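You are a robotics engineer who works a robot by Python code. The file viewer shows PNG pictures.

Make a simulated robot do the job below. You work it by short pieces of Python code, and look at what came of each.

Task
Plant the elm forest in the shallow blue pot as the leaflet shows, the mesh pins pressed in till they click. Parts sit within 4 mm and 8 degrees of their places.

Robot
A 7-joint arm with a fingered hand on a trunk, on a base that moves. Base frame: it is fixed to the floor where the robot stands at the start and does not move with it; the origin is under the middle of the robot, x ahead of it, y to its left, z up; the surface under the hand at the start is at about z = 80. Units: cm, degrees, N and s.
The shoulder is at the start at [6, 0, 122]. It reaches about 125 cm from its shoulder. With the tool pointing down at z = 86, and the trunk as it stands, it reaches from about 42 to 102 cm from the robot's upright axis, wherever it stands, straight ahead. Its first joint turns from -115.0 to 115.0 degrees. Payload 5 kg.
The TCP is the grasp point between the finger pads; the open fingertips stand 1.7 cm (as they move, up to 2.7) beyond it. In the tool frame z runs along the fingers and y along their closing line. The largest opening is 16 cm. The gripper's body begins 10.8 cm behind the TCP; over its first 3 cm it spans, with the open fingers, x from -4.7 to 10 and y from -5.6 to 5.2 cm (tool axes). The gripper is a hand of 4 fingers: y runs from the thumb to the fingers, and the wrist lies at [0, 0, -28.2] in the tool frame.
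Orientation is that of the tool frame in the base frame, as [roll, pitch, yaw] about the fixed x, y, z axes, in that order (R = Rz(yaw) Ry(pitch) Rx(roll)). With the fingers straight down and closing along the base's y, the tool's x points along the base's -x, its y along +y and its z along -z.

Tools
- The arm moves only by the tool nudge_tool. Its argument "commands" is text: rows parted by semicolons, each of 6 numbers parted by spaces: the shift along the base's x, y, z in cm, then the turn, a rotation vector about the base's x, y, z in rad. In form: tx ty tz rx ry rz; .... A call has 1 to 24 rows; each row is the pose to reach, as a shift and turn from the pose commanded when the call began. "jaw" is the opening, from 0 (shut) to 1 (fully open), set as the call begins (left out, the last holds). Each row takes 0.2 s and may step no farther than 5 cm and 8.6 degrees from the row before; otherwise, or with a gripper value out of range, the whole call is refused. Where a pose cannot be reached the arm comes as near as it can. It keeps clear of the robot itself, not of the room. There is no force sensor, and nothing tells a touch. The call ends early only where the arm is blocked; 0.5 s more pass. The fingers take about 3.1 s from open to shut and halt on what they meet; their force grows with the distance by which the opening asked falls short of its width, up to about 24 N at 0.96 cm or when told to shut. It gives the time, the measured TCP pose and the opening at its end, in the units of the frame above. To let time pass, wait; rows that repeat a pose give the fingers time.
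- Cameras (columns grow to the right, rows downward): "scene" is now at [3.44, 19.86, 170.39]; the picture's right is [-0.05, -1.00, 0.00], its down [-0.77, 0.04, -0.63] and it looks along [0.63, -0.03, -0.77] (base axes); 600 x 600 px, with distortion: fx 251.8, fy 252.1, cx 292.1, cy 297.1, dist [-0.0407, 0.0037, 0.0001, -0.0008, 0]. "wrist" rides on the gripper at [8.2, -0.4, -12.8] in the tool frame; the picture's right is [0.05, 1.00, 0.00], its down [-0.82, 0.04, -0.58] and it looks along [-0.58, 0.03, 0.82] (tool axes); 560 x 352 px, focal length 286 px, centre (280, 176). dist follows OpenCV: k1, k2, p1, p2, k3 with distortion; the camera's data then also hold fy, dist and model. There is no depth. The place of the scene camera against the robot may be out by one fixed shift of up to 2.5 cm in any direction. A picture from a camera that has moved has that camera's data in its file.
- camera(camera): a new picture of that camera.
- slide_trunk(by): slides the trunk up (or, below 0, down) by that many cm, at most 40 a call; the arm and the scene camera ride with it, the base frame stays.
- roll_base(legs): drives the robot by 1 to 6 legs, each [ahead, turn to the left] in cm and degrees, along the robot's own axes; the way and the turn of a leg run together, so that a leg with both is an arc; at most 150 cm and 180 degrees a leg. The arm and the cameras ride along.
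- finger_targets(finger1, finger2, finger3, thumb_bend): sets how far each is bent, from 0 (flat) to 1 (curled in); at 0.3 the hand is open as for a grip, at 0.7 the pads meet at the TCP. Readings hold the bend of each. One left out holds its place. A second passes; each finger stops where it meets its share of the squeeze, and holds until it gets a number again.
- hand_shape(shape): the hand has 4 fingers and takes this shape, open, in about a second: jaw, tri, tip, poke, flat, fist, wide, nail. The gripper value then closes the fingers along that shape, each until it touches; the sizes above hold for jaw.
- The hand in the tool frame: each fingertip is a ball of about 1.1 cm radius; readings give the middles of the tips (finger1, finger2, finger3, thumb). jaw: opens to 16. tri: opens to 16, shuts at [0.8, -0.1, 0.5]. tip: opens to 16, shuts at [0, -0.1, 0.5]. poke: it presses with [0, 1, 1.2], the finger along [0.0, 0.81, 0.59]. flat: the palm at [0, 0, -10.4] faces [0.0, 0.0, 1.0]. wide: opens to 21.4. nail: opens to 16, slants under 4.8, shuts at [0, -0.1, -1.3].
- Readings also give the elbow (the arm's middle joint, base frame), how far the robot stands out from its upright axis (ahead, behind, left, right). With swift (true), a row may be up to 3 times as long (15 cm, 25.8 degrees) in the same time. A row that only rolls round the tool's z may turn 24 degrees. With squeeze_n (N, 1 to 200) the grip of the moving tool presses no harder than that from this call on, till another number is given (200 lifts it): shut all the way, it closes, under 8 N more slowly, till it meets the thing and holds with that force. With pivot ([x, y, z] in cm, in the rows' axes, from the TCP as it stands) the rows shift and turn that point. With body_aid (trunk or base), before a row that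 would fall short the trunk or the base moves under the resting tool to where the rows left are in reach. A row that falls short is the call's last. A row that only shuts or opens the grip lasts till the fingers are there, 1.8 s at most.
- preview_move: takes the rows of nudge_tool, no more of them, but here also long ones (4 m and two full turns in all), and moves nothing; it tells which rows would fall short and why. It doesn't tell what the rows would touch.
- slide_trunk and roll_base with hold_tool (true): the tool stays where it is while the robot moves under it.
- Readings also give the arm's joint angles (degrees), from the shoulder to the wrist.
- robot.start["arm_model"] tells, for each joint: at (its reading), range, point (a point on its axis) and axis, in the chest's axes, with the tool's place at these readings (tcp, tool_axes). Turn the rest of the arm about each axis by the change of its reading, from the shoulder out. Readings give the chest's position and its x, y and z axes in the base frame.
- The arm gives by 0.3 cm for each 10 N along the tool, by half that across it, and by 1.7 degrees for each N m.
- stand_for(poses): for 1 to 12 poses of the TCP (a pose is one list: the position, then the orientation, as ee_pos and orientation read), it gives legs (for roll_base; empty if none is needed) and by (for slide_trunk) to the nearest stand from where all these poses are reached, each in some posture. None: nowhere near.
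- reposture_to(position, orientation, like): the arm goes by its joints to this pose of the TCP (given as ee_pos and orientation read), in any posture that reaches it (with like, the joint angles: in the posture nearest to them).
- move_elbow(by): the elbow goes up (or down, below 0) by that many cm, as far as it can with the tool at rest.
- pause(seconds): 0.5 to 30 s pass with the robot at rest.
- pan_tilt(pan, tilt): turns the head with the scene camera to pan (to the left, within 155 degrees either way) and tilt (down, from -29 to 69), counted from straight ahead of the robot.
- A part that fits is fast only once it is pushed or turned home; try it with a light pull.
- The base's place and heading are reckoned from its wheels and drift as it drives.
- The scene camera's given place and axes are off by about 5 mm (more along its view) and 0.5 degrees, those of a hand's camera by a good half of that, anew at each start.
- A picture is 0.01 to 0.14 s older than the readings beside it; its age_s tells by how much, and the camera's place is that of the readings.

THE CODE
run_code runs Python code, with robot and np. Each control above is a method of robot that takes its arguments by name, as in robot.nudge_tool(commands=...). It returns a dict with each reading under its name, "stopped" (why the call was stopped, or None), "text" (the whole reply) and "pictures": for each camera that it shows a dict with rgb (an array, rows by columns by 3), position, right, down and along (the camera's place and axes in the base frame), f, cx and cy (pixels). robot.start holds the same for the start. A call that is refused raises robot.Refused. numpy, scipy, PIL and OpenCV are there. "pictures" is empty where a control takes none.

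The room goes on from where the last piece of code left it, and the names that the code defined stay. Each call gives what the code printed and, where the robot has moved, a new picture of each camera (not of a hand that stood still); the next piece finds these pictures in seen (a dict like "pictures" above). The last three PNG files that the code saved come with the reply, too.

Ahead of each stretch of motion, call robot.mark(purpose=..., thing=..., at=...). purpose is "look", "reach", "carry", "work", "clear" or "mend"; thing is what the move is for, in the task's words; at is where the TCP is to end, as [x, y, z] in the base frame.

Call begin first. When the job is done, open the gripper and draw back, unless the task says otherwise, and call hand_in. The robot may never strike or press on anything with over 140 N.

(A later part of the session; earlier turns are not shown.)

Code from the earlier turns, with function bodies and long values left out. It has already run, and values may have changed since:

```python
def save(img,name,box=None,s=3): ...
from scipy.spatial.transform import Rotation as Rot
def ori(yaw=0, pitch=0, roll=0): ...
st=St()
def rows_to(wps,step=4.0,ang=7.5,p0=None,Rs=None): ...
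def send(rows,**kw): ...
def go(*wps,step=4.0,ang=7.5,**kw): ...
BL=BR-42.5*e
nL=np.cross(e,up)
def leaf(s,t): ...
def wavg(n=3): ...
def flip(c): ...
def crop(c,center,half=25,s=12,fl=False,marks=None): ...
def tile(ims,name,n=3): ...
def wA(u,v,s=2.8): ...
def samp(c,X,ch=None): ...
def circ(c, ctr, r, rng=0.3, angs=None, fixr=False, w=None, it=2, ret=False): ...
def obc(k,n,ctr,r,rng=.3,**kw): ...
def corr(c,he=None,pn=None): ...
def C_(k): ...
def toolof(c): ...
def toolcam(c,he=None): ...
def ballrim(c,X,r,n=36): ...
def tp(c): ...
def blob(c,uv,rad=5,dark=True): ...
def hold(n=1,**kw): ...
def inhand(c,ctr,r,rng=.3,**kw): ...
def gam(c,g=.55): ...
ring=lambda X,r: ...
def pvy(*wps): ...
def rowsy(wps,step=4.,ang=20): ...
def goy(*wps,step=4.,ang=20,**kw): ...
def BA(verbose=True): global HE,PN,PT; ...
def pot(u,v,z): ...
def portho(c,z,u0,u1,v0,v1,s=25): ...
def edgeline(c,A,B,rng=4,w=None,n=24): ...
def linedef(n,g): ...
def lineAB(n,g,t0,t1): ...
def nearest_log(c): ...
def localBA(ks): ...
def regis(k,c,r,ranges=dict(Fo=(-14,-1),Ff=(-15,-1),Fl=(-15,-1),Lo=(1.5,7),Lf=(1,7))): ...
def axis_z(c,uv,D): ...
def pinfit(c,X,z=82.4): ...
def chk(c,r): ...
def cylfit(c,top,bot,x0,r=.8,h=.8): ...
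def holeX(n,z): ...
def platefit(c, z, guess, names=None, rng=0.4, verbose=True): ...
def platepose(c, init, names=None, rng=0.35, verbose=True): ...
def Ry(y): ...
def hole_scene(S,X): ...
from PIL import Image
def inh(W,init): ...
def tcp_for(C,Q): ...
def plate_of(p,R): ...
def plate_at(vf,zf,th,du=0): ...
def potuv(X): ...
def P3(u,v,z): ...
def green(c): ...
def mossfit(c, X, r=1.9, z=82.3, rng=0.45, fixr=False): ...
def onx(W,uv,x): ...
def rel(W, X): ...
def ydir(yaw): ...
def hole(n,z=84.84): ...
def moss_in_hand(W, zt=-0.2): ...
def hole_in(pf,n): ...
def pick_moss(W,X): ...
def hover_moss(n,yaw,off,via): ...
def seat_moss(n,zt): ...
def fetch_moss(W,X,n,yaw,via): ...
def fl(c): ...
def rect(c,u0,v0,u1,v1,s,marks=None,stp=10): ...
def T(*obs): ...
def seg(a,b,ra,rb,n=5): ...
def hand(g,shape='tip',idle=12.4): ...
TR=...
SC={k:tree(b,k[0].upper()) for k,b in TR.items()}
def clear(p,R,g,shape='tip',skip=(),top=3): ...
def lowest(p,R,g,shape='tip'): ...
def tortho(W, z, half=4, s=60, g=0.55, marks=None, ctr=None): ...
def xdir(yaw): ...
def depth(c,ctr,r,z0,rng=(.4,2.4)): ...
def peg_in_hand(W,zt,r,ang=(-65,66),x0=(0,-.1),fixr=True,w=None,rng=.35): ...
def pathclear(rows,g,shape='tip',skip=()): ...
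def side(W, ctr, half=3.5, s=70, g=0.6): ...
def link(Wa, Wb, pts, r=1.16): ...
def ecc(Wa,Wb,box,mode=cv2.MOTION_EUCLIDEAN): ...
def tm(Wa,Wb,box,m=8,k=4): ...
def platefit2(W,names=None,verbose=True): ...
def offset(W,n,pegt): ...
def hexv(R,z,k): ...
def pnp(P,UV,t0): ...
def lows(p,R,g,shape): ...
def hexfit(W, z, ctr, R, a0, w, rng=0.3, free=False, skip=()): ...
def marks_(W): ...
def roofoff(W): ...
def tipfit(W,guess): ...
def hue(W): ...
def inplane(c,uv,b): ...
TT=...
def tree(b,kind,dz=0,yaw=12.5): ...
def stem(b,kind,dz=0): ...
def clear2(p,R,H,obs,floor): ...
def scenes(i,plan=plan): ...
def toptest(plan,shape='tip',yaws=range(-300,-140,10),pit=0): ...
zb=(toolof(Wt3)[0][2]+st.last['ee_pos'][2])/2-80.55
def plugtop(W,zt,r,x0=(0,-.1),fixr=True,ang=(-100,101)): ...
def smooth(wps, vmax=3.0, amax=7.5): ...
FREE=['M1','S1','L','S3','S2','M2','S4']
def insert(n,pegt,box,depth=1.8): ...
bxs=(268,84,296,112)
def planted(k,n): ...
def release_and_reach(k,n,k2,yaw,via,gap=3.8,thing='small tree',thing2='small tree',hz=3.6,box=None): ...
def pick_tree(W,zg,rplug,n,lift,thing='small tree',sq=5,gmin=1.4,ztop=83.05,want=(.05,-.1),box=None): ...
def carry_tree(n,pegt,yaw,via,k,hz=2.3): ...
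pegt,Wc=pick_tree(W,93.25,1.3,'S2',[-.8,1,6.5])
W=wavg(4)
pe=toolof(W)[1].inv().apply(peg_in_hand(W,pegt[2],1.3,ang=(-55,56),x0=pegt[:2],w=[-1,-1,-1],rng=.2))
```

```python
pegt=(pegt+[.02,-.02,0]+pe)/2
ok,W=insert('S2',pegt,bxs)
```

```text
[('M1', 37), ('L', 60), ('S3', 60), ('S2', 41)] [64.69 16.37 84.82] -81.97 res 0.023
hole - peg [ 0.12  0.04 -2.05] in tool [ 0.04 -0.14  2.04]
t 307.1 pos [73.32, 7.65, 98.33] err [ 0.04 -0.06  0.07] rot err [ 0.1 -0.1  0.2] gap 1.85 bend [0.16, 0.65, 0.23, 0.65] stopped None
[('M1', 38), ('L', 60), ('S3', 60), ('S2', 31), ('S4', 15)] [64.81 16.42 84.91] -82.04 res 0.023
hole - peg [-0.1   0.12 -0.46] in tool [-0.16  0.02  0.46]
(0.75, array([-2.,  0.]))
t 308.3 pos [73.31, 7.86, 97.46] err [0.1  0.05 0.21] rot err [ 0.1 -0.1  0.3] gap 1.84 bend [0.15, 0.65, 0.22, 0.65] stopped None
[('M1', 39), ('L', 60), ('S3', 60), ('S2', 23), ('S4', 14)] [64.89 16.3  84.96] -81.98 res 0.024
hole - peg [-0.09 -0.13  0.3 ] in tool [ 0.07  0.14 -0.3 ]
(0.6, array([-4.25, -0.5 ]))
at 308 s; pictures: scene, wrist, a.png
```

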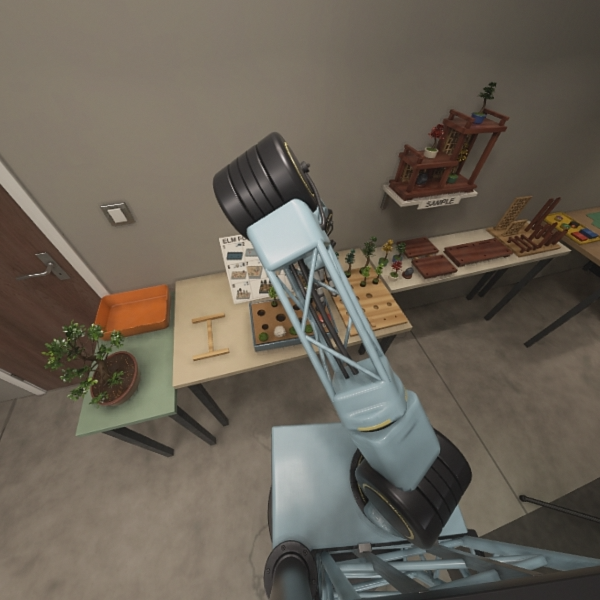

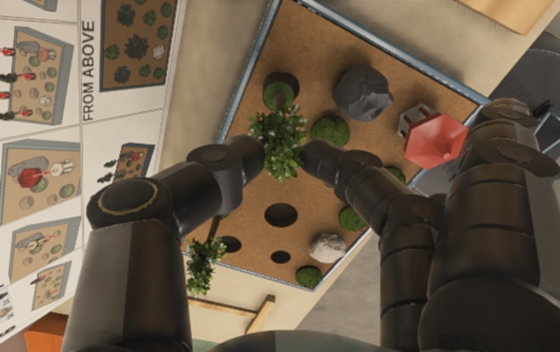

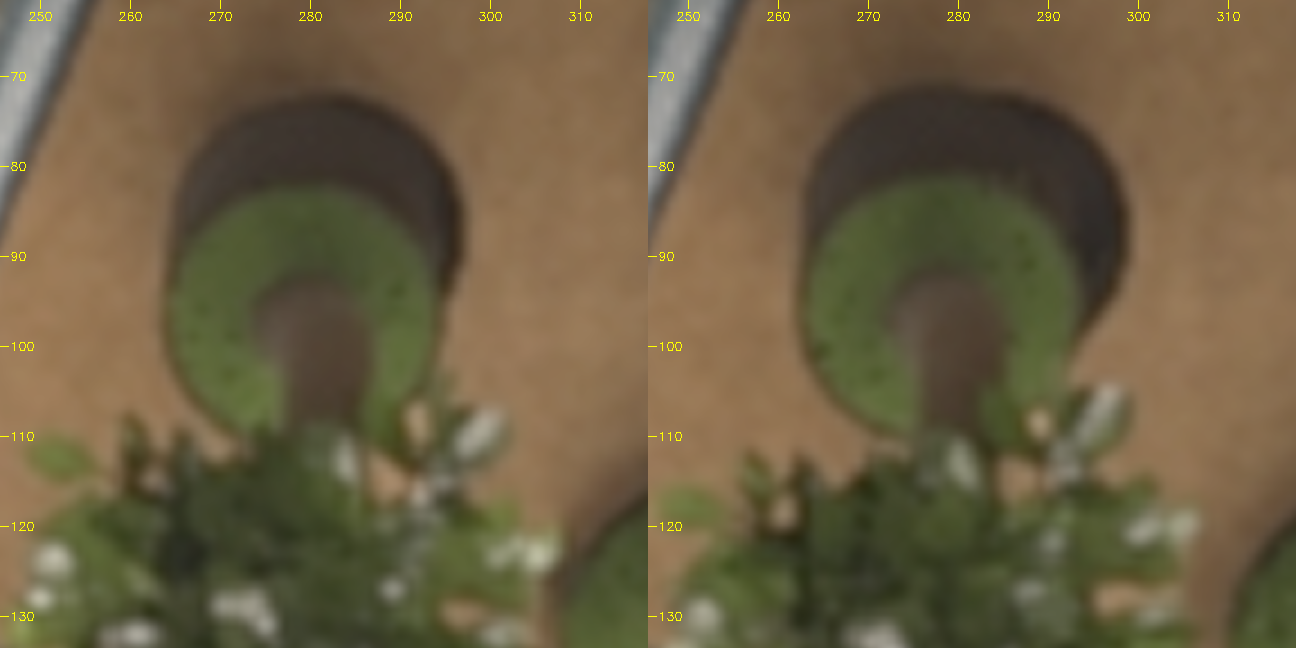

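```python
Wb_=W
Image.fromarray(np.hstack([crop(gam(w,.7),(280,128),64,7) for w in (Wc,W)])).save('a.png')
pe=toolof(W)[1].inv().apply(peg_in_hand(W,12.55,1.3,ang=(-85,-5),x0=(0,-.4),w=[1,.5,0],rng=.3)); d=offset(W,'S2',pe)
print(st.last['fingertips'])
```

```text
peg in tool [ 0.23 -0.45  1.3 ] res 0.013
[('M1', 39), ('L', 60), ('S3', 60), ('S2', 23), ('S4', 14)] [64.89 16.3  84.96] -81.98 res 0.024
hole - peg [-0.59 -0.19  0.03] in tool [-0.14  0.6  -0.03]
[[3.0, 10.76, -0.06], [0.05, 1.94, 0.64], [-2.97, 10.11, 0.13], [0.02, -2.1, 0.34]]
at 308 s; pictures: a.png
```

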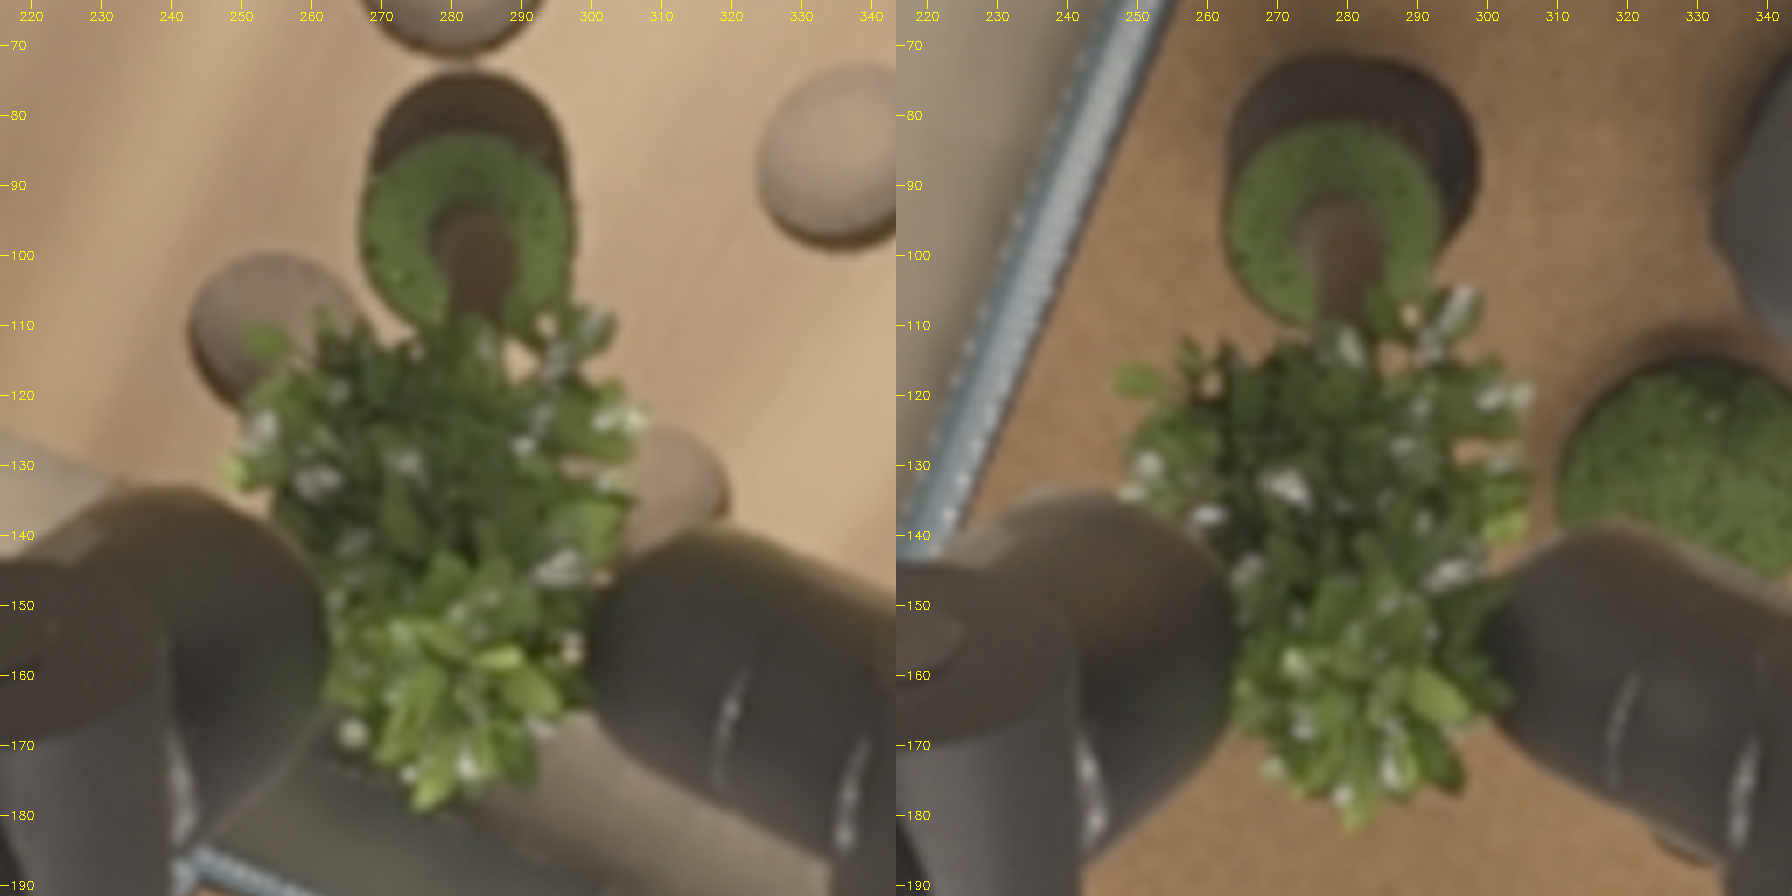

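```python
robot.mark(purpose='mend',thing='small tree',at=list((st.p+[-.5,-.2,-1.6]).round(1)))
Rn=ori(-248.4); plug=st.p+st.R.apply(pe)
tgt=plug+[d[0],d[1],.6]-Rn.apply(pe)
r=go((st.p+[0,0,.6],st.R,.6),(tgt,Rn,.4),ang=4.6); st.yaw=-248.4; print(r['fingertips'])
W=wavg(4); Wx=W; print(tm(Wb_,W,(264,82,292,112)))
Image.fromarray(np.hstack([crop(gam(w,.7),(280,128),64,7) for w in (Wb_,W)])).save('a.png')
a0=plugtop(Wb_,10.05,1.24,x0=(.2,-.4)); a1=plugtop(W,10.05,1.24,x0=(.2,-.4)); pe2=pe+(a1-a0)*1.2; d=offset(W,'S2',pe2)
```

```text
t 309.5 pos [72.69, 7.71, 97.92] err [0.07 0.02 0.07] rot err [ 0.1 -0.1  0.3] gap 1.84 bend [0.11, 0.66, 0.17, 0.65] stopped None
[[3.06, 11.2, -0.4], [0.0, 1.93, 0.55], [-3.01, 10.75, -0.19], [-0.01, -2.22, 0.36]]
(0.37, array([ 7.25, -5.5 ]))
peg in tool [ 0.2  -0.33  1.24] res 0.021
peg in tool [-0.05  0.01  1.24] res 0.177
[('M1', 42), ('L', 60), ('S3', 60), ('S2', 36)] [64.77 16.47 84.91] -81.98 res 0.023
hole - peg [ 0.51 -0.14 -0.35] in tool [ 0.32 -0.43  0.35]
at 310 s; pictures: scene, wrist, a.png
```

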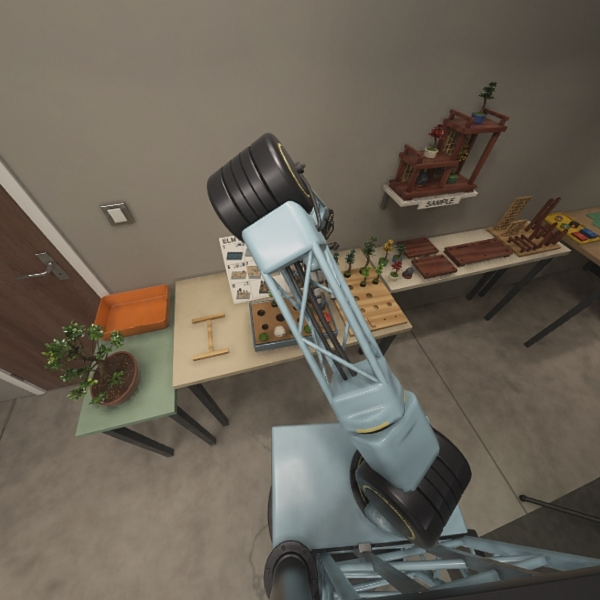

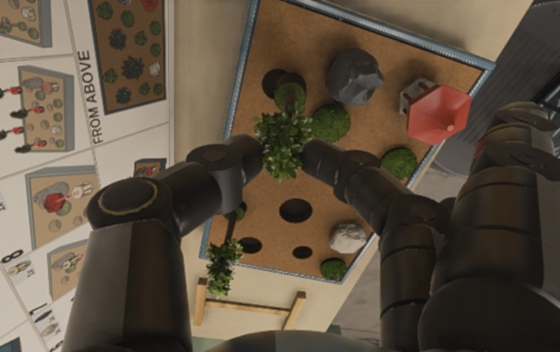

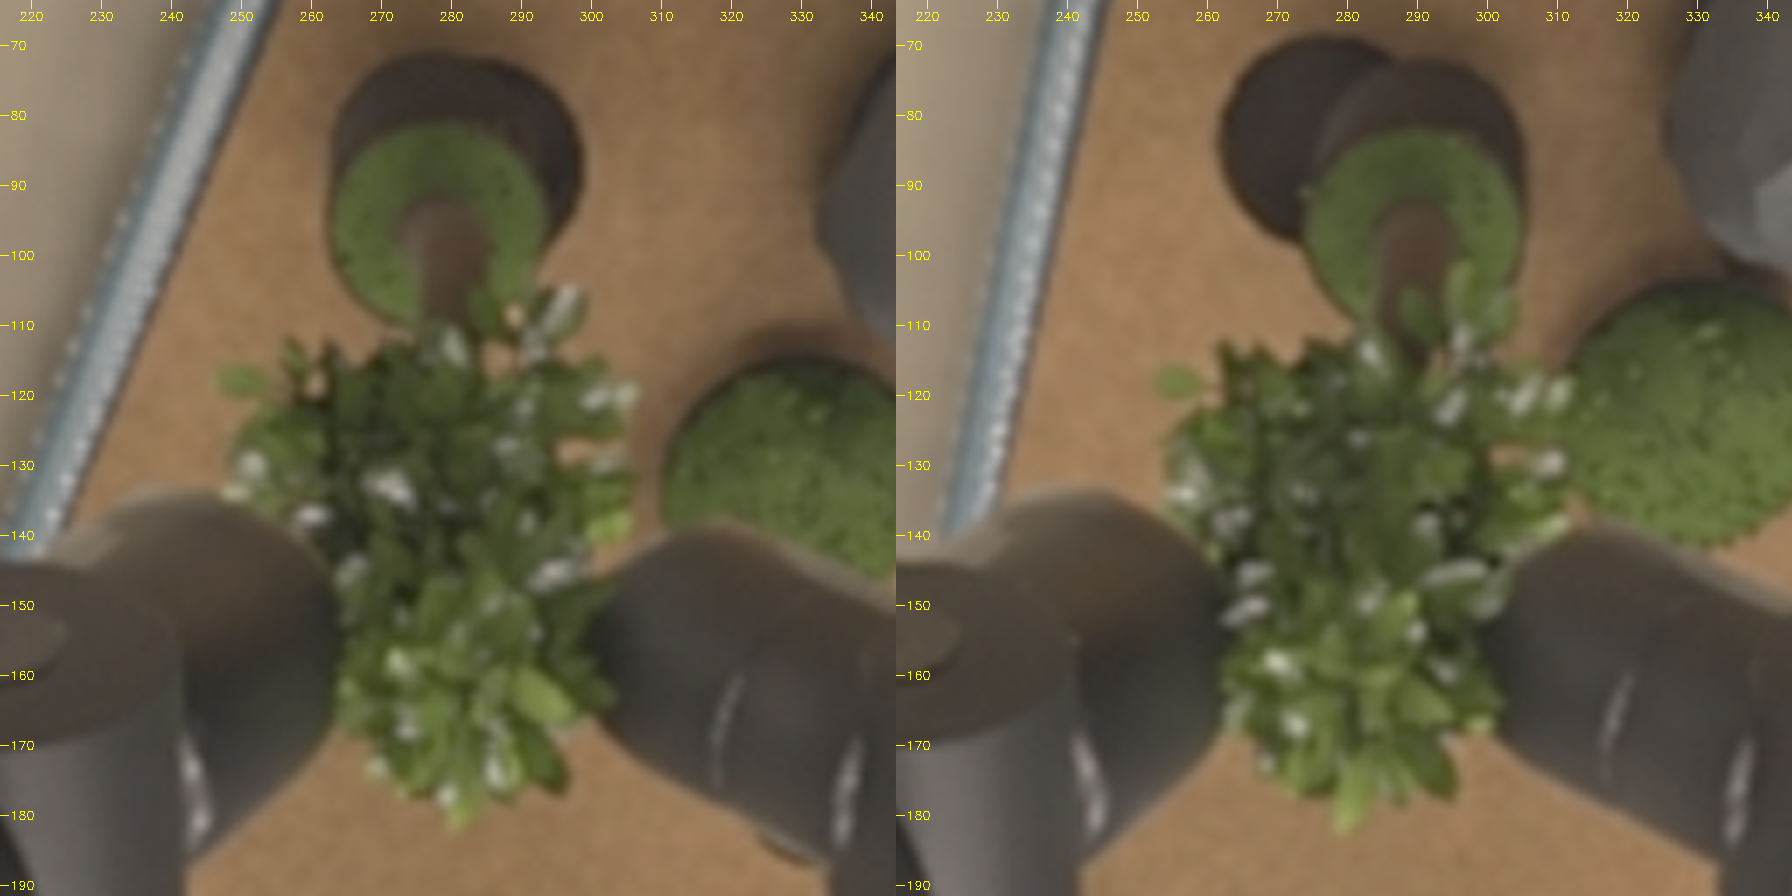

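```python
W=wavg(4); print(tm(Wx,W,(276,84,304,112)))
a1=plugtop(W,10.05,1.24,x0=(.1,.6),ang=(-110,100))
pe2=toolof(W)[1].inv().apply(peg_in_hand(W,12.55,1.3,ang=(0,85),x0=(.15,.8),w=[1,.5,0],rng=.3)); d=offset(W,'S2',pe2)
Image.fromarray(np.hstack([tortho(W,toolof(W)[0][2]-z,3,100,.6) for z in (12.55,10.05,0.1)])).save('a.png')
```

```text
(1.0, array([0., 0.]))
peg in tool [0.15 0.64 1.24] res 0.034
peg in tool [0.21 0.82 1.3 ] res 0.013
[('M1', 42), ('L', 60), ('S3', 60), ('S2', 35)] [64.77 16.47 84.91] -81.97 res 0.023
hole - peg [ 1.22  0.44 -0.35] in tool [ 0.05 -1.3   0.35]
at 310 s; pictures: a.png
```

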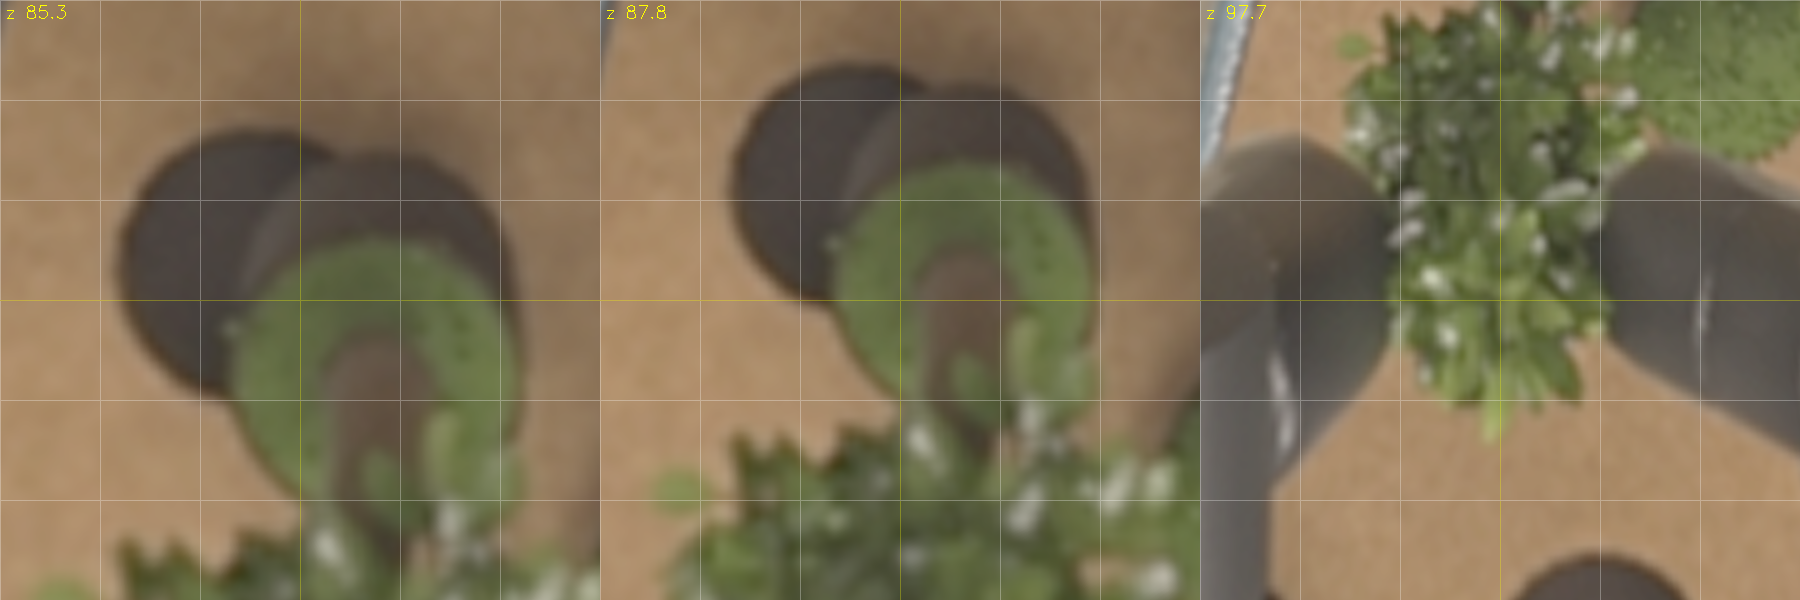

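```python
def upright(pe,top=(0,-.12,.2)):
    a=np.array(pe)-top; a/=np.linalg.norm(a); ax=np.cross(a,[0,0,1.]); return Rot.from_rotvec(ax/np.linalg.norm(ax)*np.arcsin(np.linalg.norm(ax)))
Rn=ori(-248.4)*upright(pe2); plug=st.p+st.R.apply(pe2); tgt=plug+[d[0],d[1],.05]-Rn.apply(pe2); print(tgt-st.p)
Wy=W
r=go((tgt,Rn,.4),ang=1.5); print(r['fingertips'])
W=wavg(4); print(tm(Wy,W,(276,84,304,112)))
a2=plugtop(W,10.05,1.24,x0=(.1,.6),ang=(-110,100)); pe3=pe2+(a2-a1)*1.2; d=offset(W,'S2',pe3)
Image.fromarray(np.hstack([crop(gam(w,.7),(285,100),40,10) for w in (Wy,W)])).save('a.png')
```

```text
[ 0.413 -0.109  0.078]
t 310.6 pos [73.24, 7.57, 98.05] err [ 0.21 -0.01  0.12] rot err [ 0.   0.  -0.1] gap 1.77 bend [0.1, 0.66, 0.15, 0.65] stopped None
[[3.0, 11.32, -0.55], [0.0, 1.93, 0.55], [-2.98, 10.92, -0.33], [-0.01, -2.22, 0.36]]
(0.79, array([-0.25,  0.25]))
peg in tool [0.2  0.57 1.24] res 0.023
[('M1', 46), ('L', 60), ('S3', 60), ('S2', 33)] [64.76 16.3  84.83] -81.98 res 0.023
hole - peg [-0.17  0.08 -0.5 ] in tool [-0.13  0.16  0.49]
at 311 s; pictures: scene, wrist, a.png
```

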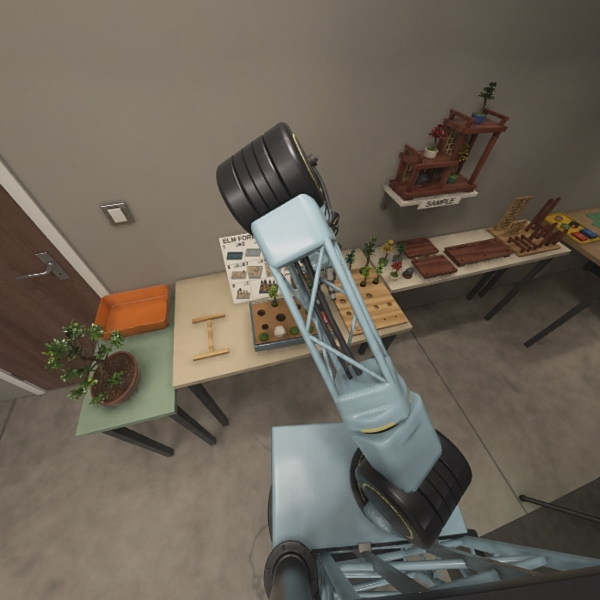

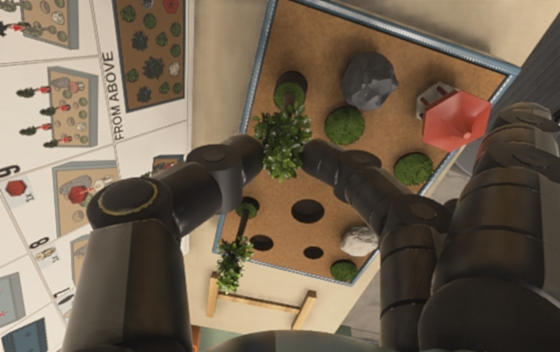

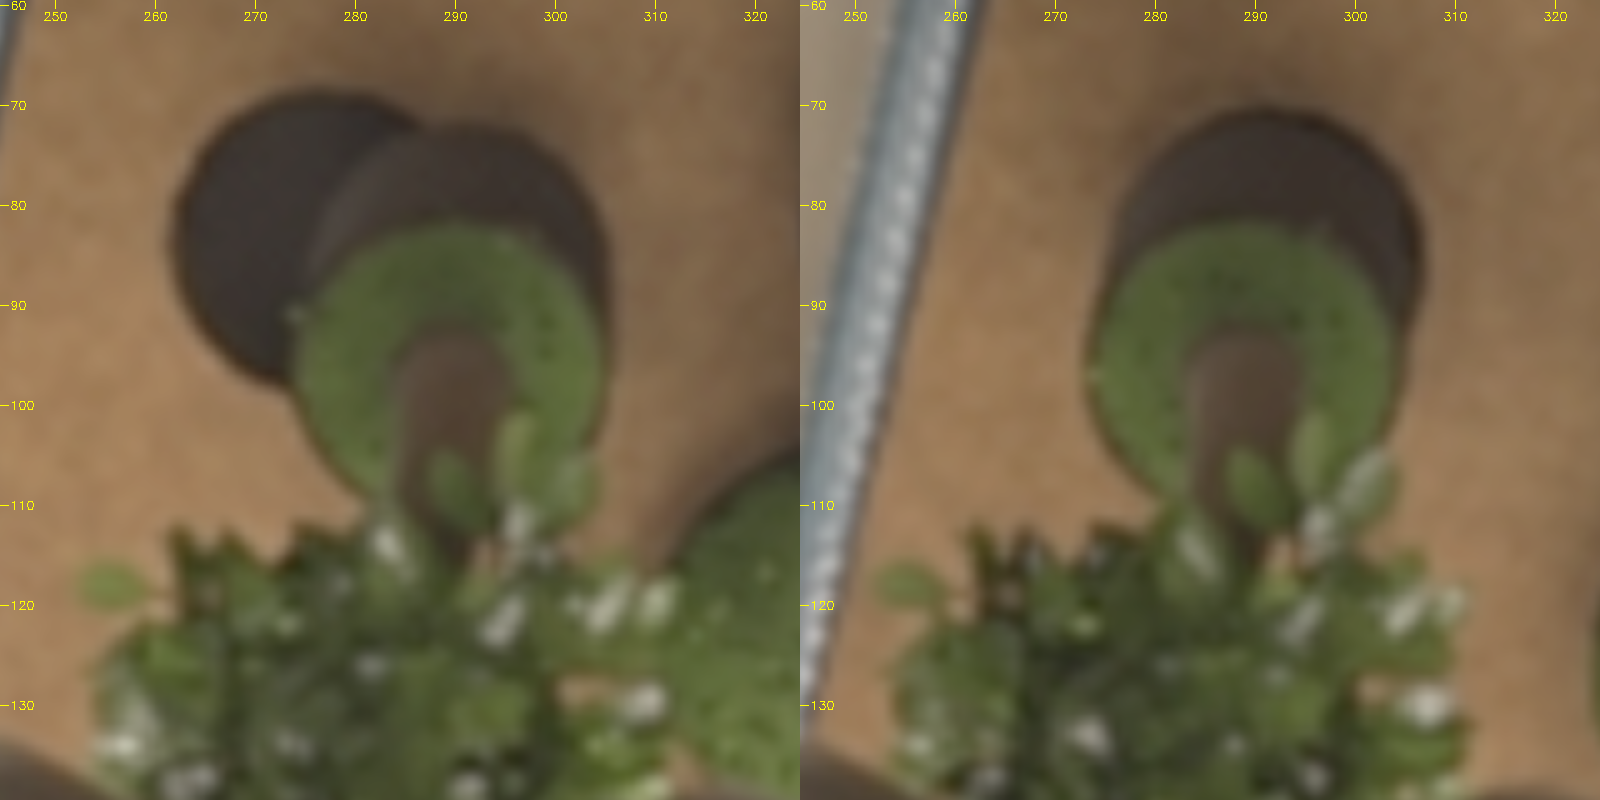

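```python
def enter(n,pe,box,Wref,depth=1.8):
    W=wavg(3); t_=tm(Wref,W,box); k=(pe[2]+11)/286
    pe=pe+np.array([-t_[1][1]*k*.95,t_[1][0]*k,0])*1.1; d=offset(W,n,pe); W0_=W; ok=False; cx=((box[0]+box[2])/2,(box[1]+box[3])/2)
    ims=[crop(gam(W,.7),cx,36,9)]
    if np.hypot(*d[:2])<.3:
        r=go((st.p+[d[0]*.85,d[1]*.85,d[2]+.2],st.R,.3),(st.p+[d[0]*.85,d[1]*.85,d[2]-.5],st.R,.35))
        W=wavg(3); d=offset(W,n,pe); t_=tm(W0_,W,box); print(t_); ims.append(crop(gam(W,.7),cx,36,9))
        if np.abs(t_[1]).max()<1.6 and t_[0]>.6 and d[2]>.25:
            r=go((st.p+[d[0]*.5,d[1]*.5,d[2]-depth],st.R,.45))
            W=wavg(3); d=offset(W,n,pe); print(tm(W0_,W,box)); ok=True; ims.append(crop(gam(W,.7),cx,36,9))
    Image.fromarray(np.hstack(ims)).save('a.png'); return ok,W
robot.mark(purpose='carry',thing='small tree',at=list((st.p+[0,0,-2.3]).round(1)))
ok,W=enter('S2',pe2,(276,84,304,112),Wy)
```

```text
[('M1', 46), ('L', 60), ('S3', 60), ('S2', 33)] [64.76 16.3  84.83] -81.99 res 0.024
hole - peg [-0.09  0.04 -0.5 ] in tool [-0.06  0.1   0.49]
t 311.7 pos [73.12, 7.56, 96.98] err [ 0.16 -0.06  0.05] rot err [-0.1  0.  -0.1] gap 1.77 bend [0.12, 0.66, 0.14, 0.65] stopped None
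[('M1', 49), ('L', 60), ('S3', 60), ('S2', 28)] [64.72 16.29 84.91] -81.9 res 0.024
hole - peg [0.08 0.06 0.53] in tool [-0.04 -0.13 -0.52]
(0.93, array([-0.25,  0.5 ]))
t 312.6 pos [73.08, 7.59, 95.79] err [ 0.08 -0.06  0.13] rot err [ 0.   0.  -0.1] gap 1.77 bend [0.12, 0.66, 0.14, 0.65] stopped None
[('M1', 53), ('L', 60), ('S3', 60), ('S2', 12)] [64.76 16.27 85.01] -81.84 res 0.022
hole - peg [ 0.08 -0.    1.85] in tool [-0.   -0.21 -1.84]
(0.93, array([0., 0.]))
at 313 s; pictures: scene, wrist, a.png
```

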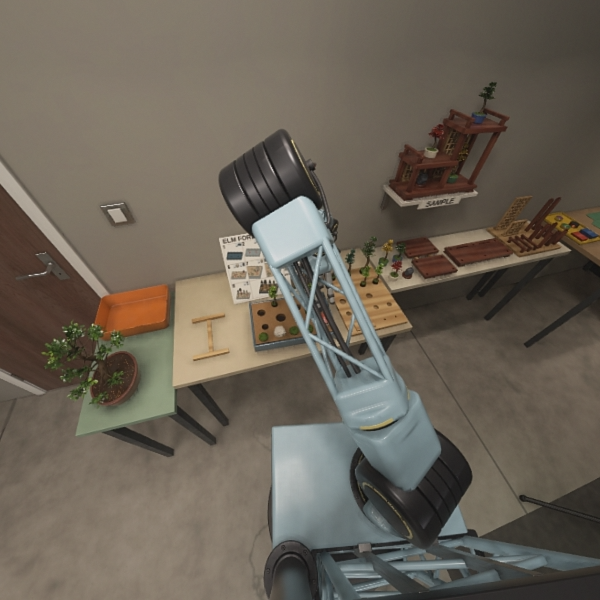

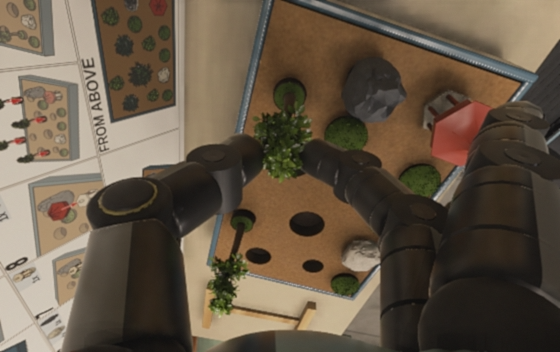

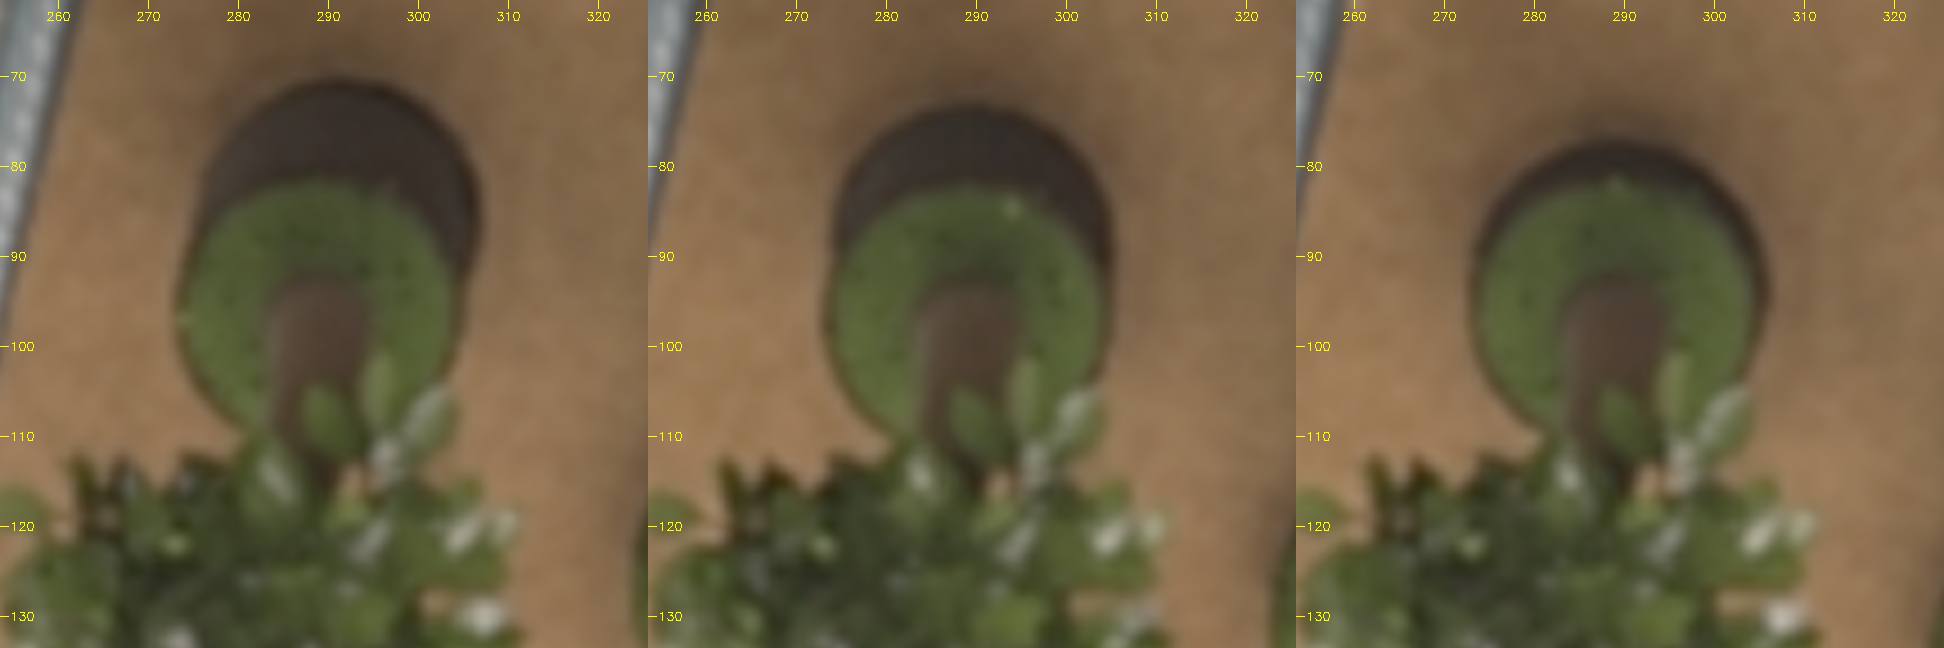

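```python
W=release_and_reach('s2','S2','s3',-241,[(np.array([74,3,99.8]),ori(-247)),(np.array([81,-15,99.]),ori(-241))],box=(276,84,304,112))
```

```text
t 314.3 pos [73.09, 7.58, 95.84] err [ 0.09 -0.07  0.18] rot err [ 0.   0.  -0.1] gap 3.66 bend [0.02, 0.6, 0.01, 0.61] stopped None
shift on release: plug (0.83, array([0.25, 0.5 ])) top (0.88, array([-0.25,  0.75]))
[((1.6, 'f2', 'S2'), 0), ((2.0, 'thumb', 'l'), 10), ((2.5, 'thumb', 'S2'), 1)]
t 317.2 pos [84.22, -19.19, 97.09] err [0.21 0.04 0.04] rot err [ 0.2  0.2 -0.1] gap 3.68 bend [0.01, 0.6, 0.01, 0.61] stopped None
[0.07  0.078 0.054]
at 317 s; pictures: scene, wrist, w.png, a.png
```

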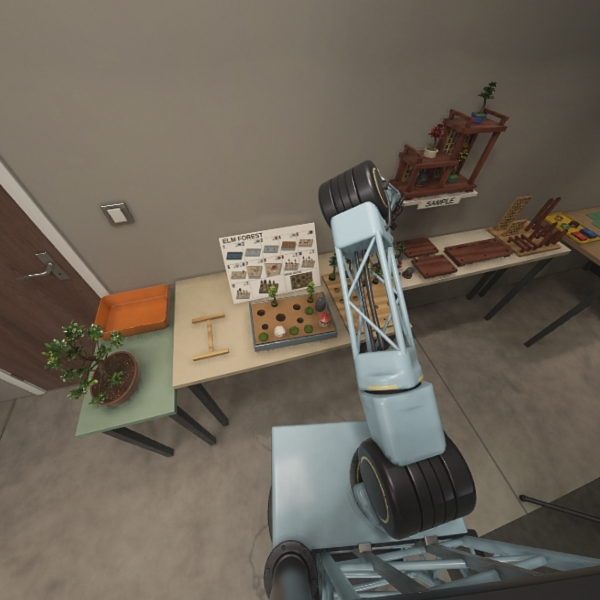

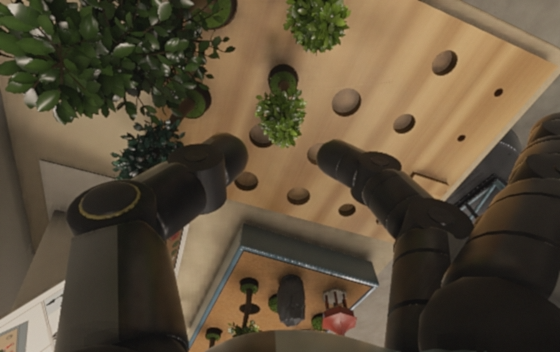

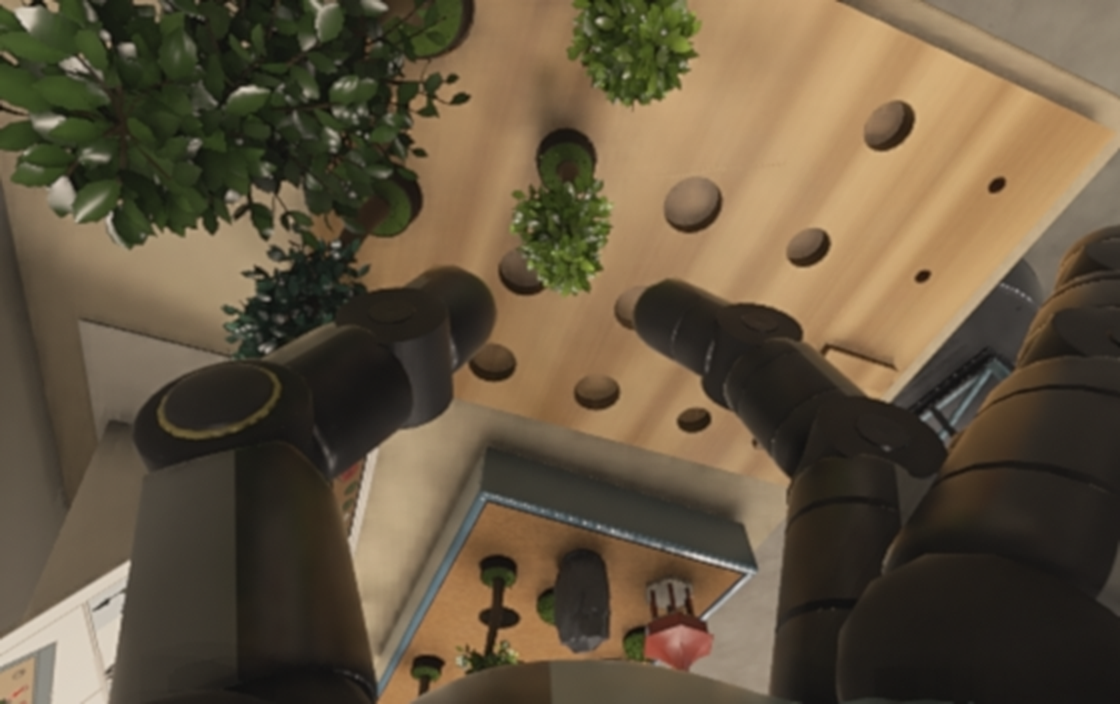

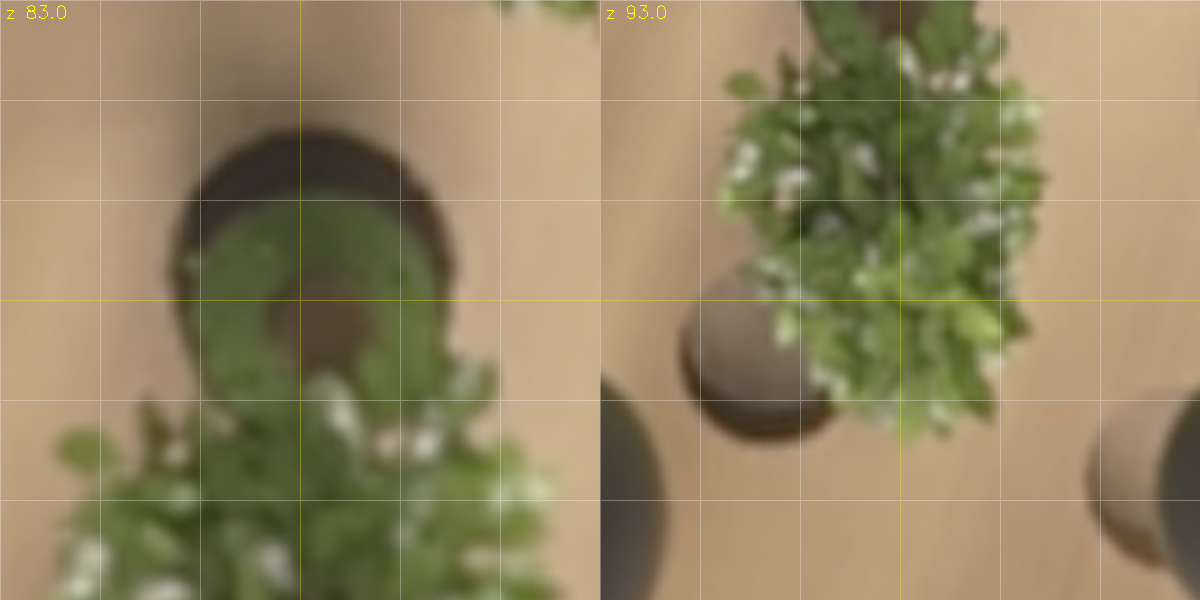

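```python
import inspect
s=inspect.getsource(pick_tree); print(s[:1500])
print({k:(v.mean(0).round(1),round((v[:,2]+v[:,3]).max(),1)) for k,v in SC.items()})
for n in ['S1','S2','S3','S4','M1','M2','L']: print(n,hole(n).round(2))
print(BL,nL)
save(W['rgb'],'w.png',None,2)
```

```text
{'s3': (array([ 84.1, -19.3,  87.9,   1.1]), np.float64(94.2)), 's4': (array([ 85.5, -25.8,  87.9,   1.1]), np.float64(94.2)), 'm1': (array([89.2, -4.9, 91.5,  1.1]), np.float64(98.4)), 'm2': (array([ 90.8, -12.7,  91.5,   1.1]), np.float64(98.4)), 'l': (array([ 92.7, -20.9,  94.8,   1.1]), np.float64(103.6)), 'grey': (array([68.2,  3.8, 87.6,  1.9]), np.float64(91.0)), 'white': (array([57.2, 21.5, 85.6,  2.4]), np.float64(88.0)), 'lant': (array([60.7,  3.4, 86.3,  2.1]), np.float64(89.2)), 'roof': (array([60.7,  3.4, 89. ,  2.8]), np.float64(91.8)), 'mA': (array([67.1,  8.8, 84.3,  2.1]), np.float64(86.4)), 'mB': (array([55.4, 27.8, 84.3,  2.1]), np.float64(86.4)), 'mC': (array([57.6, 15.8, 84.3,  2.1]), np.float64(86.4)), 'mD': (array([58.2,  9.8, 84.3,  2.1]), np.float64(86.4)), 'red': (array([ 90.2, -37.8,  83.5,   3.1]), np.float64(90.2)), 'S1': (array([71.6, 23.4, 90.4,  1.1]), np.float64(96.8)), 'S2': (array([73.1,  7.7, 90.4,  1.1]), np.float64(96.8))}
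S1 [71.6  23.36 84.84]
S2 [73.1   7.67 84.84]
S3 [60.44 27.34 84.84]
S4 [62.77 12.81 84.84]
M1 [67.56 29.05 84.84]
M2 [69.71 13.78 84.84]
L [64.67 20.86 84.84]
[76.698 42.608 80.   ] [-0.845 -0.188  0.5  ]
at 317 s; pictures: w.png
```

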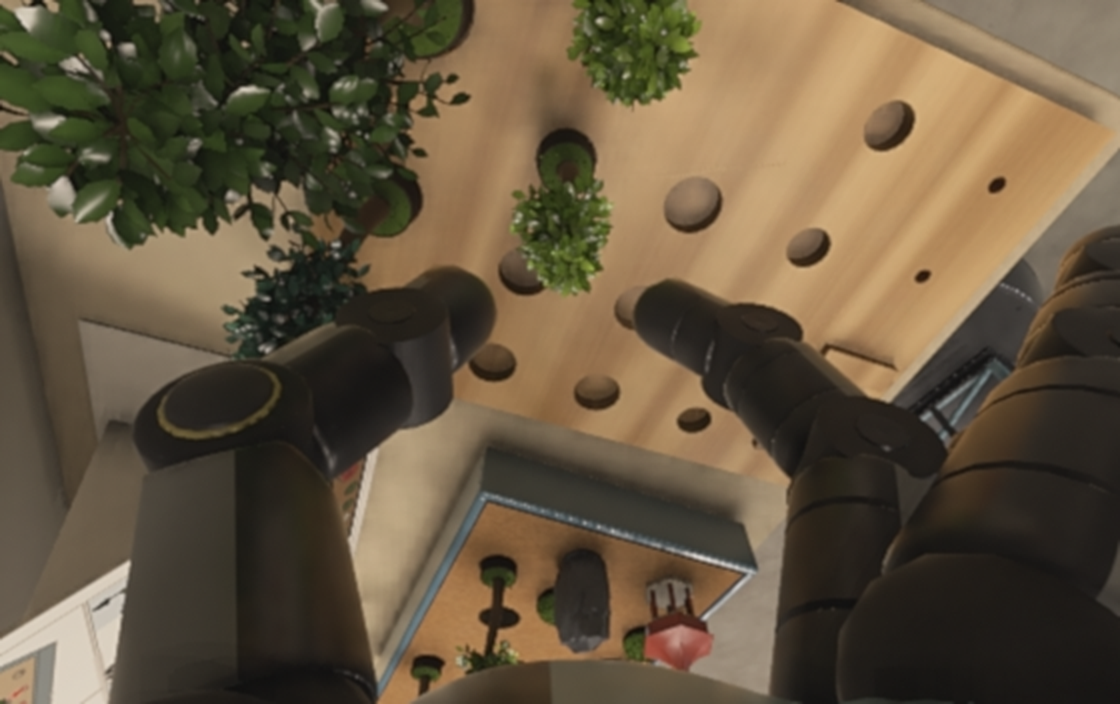

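```python
pegt,Wc=pick_tree(W,93.25,1.3,'S3',(-2.5,1.2,7.5))
print(pegt)
```

```text
peg in tool [-0.04  0.08  1.24] res 0.022
t 318.3 pos [84.0, -19.43, 93.26] err [ 0.19 -0.19  0.01] rot err [ 0.2  0.1 -0.1] gap 3.68 bend [0.01, 0.6, 0.01, 0.61] stopped None
peg in tool [-0.09 -0.19  1.24] res 0.021
t 319.8 pos [84.01, -19.44, 93.28] err [ 0.2  -0.2   0.03] rot err [ 0.1  0.  -0.1] gap 1.82 bend [0.1, 0.65, 0.11, 0.65] stopped None
top moved (0.87, array([1.5, 0. ])) plug end 12.697516471380368
t 321.9 pos [81.43, -18.12, 100.72] err [ 0.12 -0.08 -0.03] rot err [ 0.1 -0.  -0.1] gap 1.75 bend [0.2, 0.66, 0.22, 0.66] stopped None
peg in tool [-0.09 -0.28  1.3 ] res 0.001
[-0.089 -0.281 12.698]
at 322 s; pictures: scene, wrist, a.png
```

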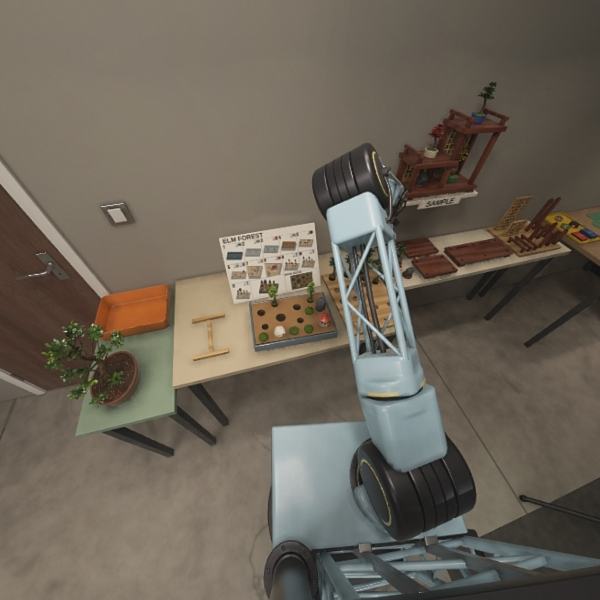

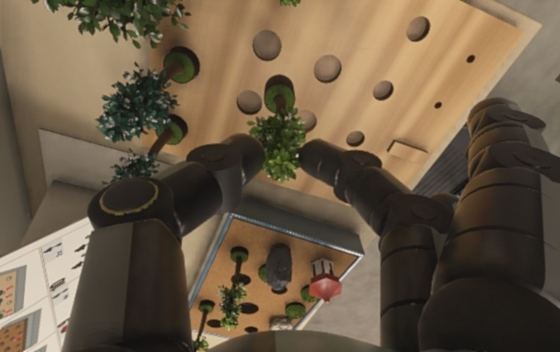

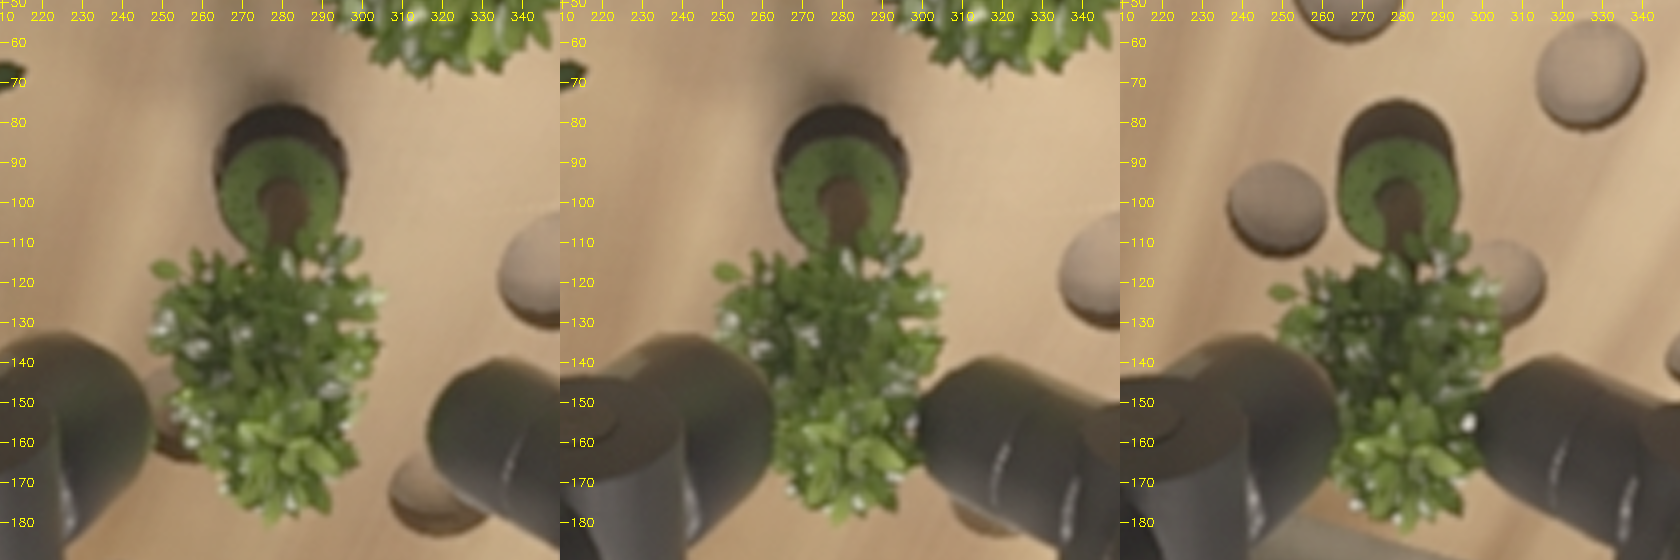

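```python
Wref=Wc
via=[(np.array([75.5,-12,105.3]),ori(-242)),(np.array([66.5,1,107.3]),ori(-243.5)),(np.array([63.2,12,105.]),ori(-245)),(np.array([61.2,23.5,102.5]),ori(-245.4))]
carry_tree('S3',pegt,-245.4,via,'s3')
W=wavg(4); print(tm(Wref,W,bxs), tm(Wref,W,(268,148,294,172),m=14)); d=offset(W,'S3',pegt)
Image.fromarray(np.hstack([crop(gam(w,.7),(280,120),70,6) for w in (Wref,W)])).save('a.png')
```

```text
tree (2.9, 'mB') hand ((6.9, 'thumb', 'm2'), 0) 20
t 326.3 pos [60.19, 27.16, 99.91] err [-0.03  0.02  0.07] rot err [ 0.2 -0.2  0.2] gap 1.74 bend [0.2, 0.66, 0.22, 0.66] stopped None
(0.59, array([ 0.25, -0.25])) (0.78, array([0.  , 0.25]))
[('M1', 60), ('L', 15), ('S3', 42)] [64.65 16.23 85.02] -82.01 res 0.002
hole - peg [ 0.15 -0.06 -2.27] in tool [ 0.12 -0.11  2.27]
at 326 s; pictures: scene, wrist, a.png
```

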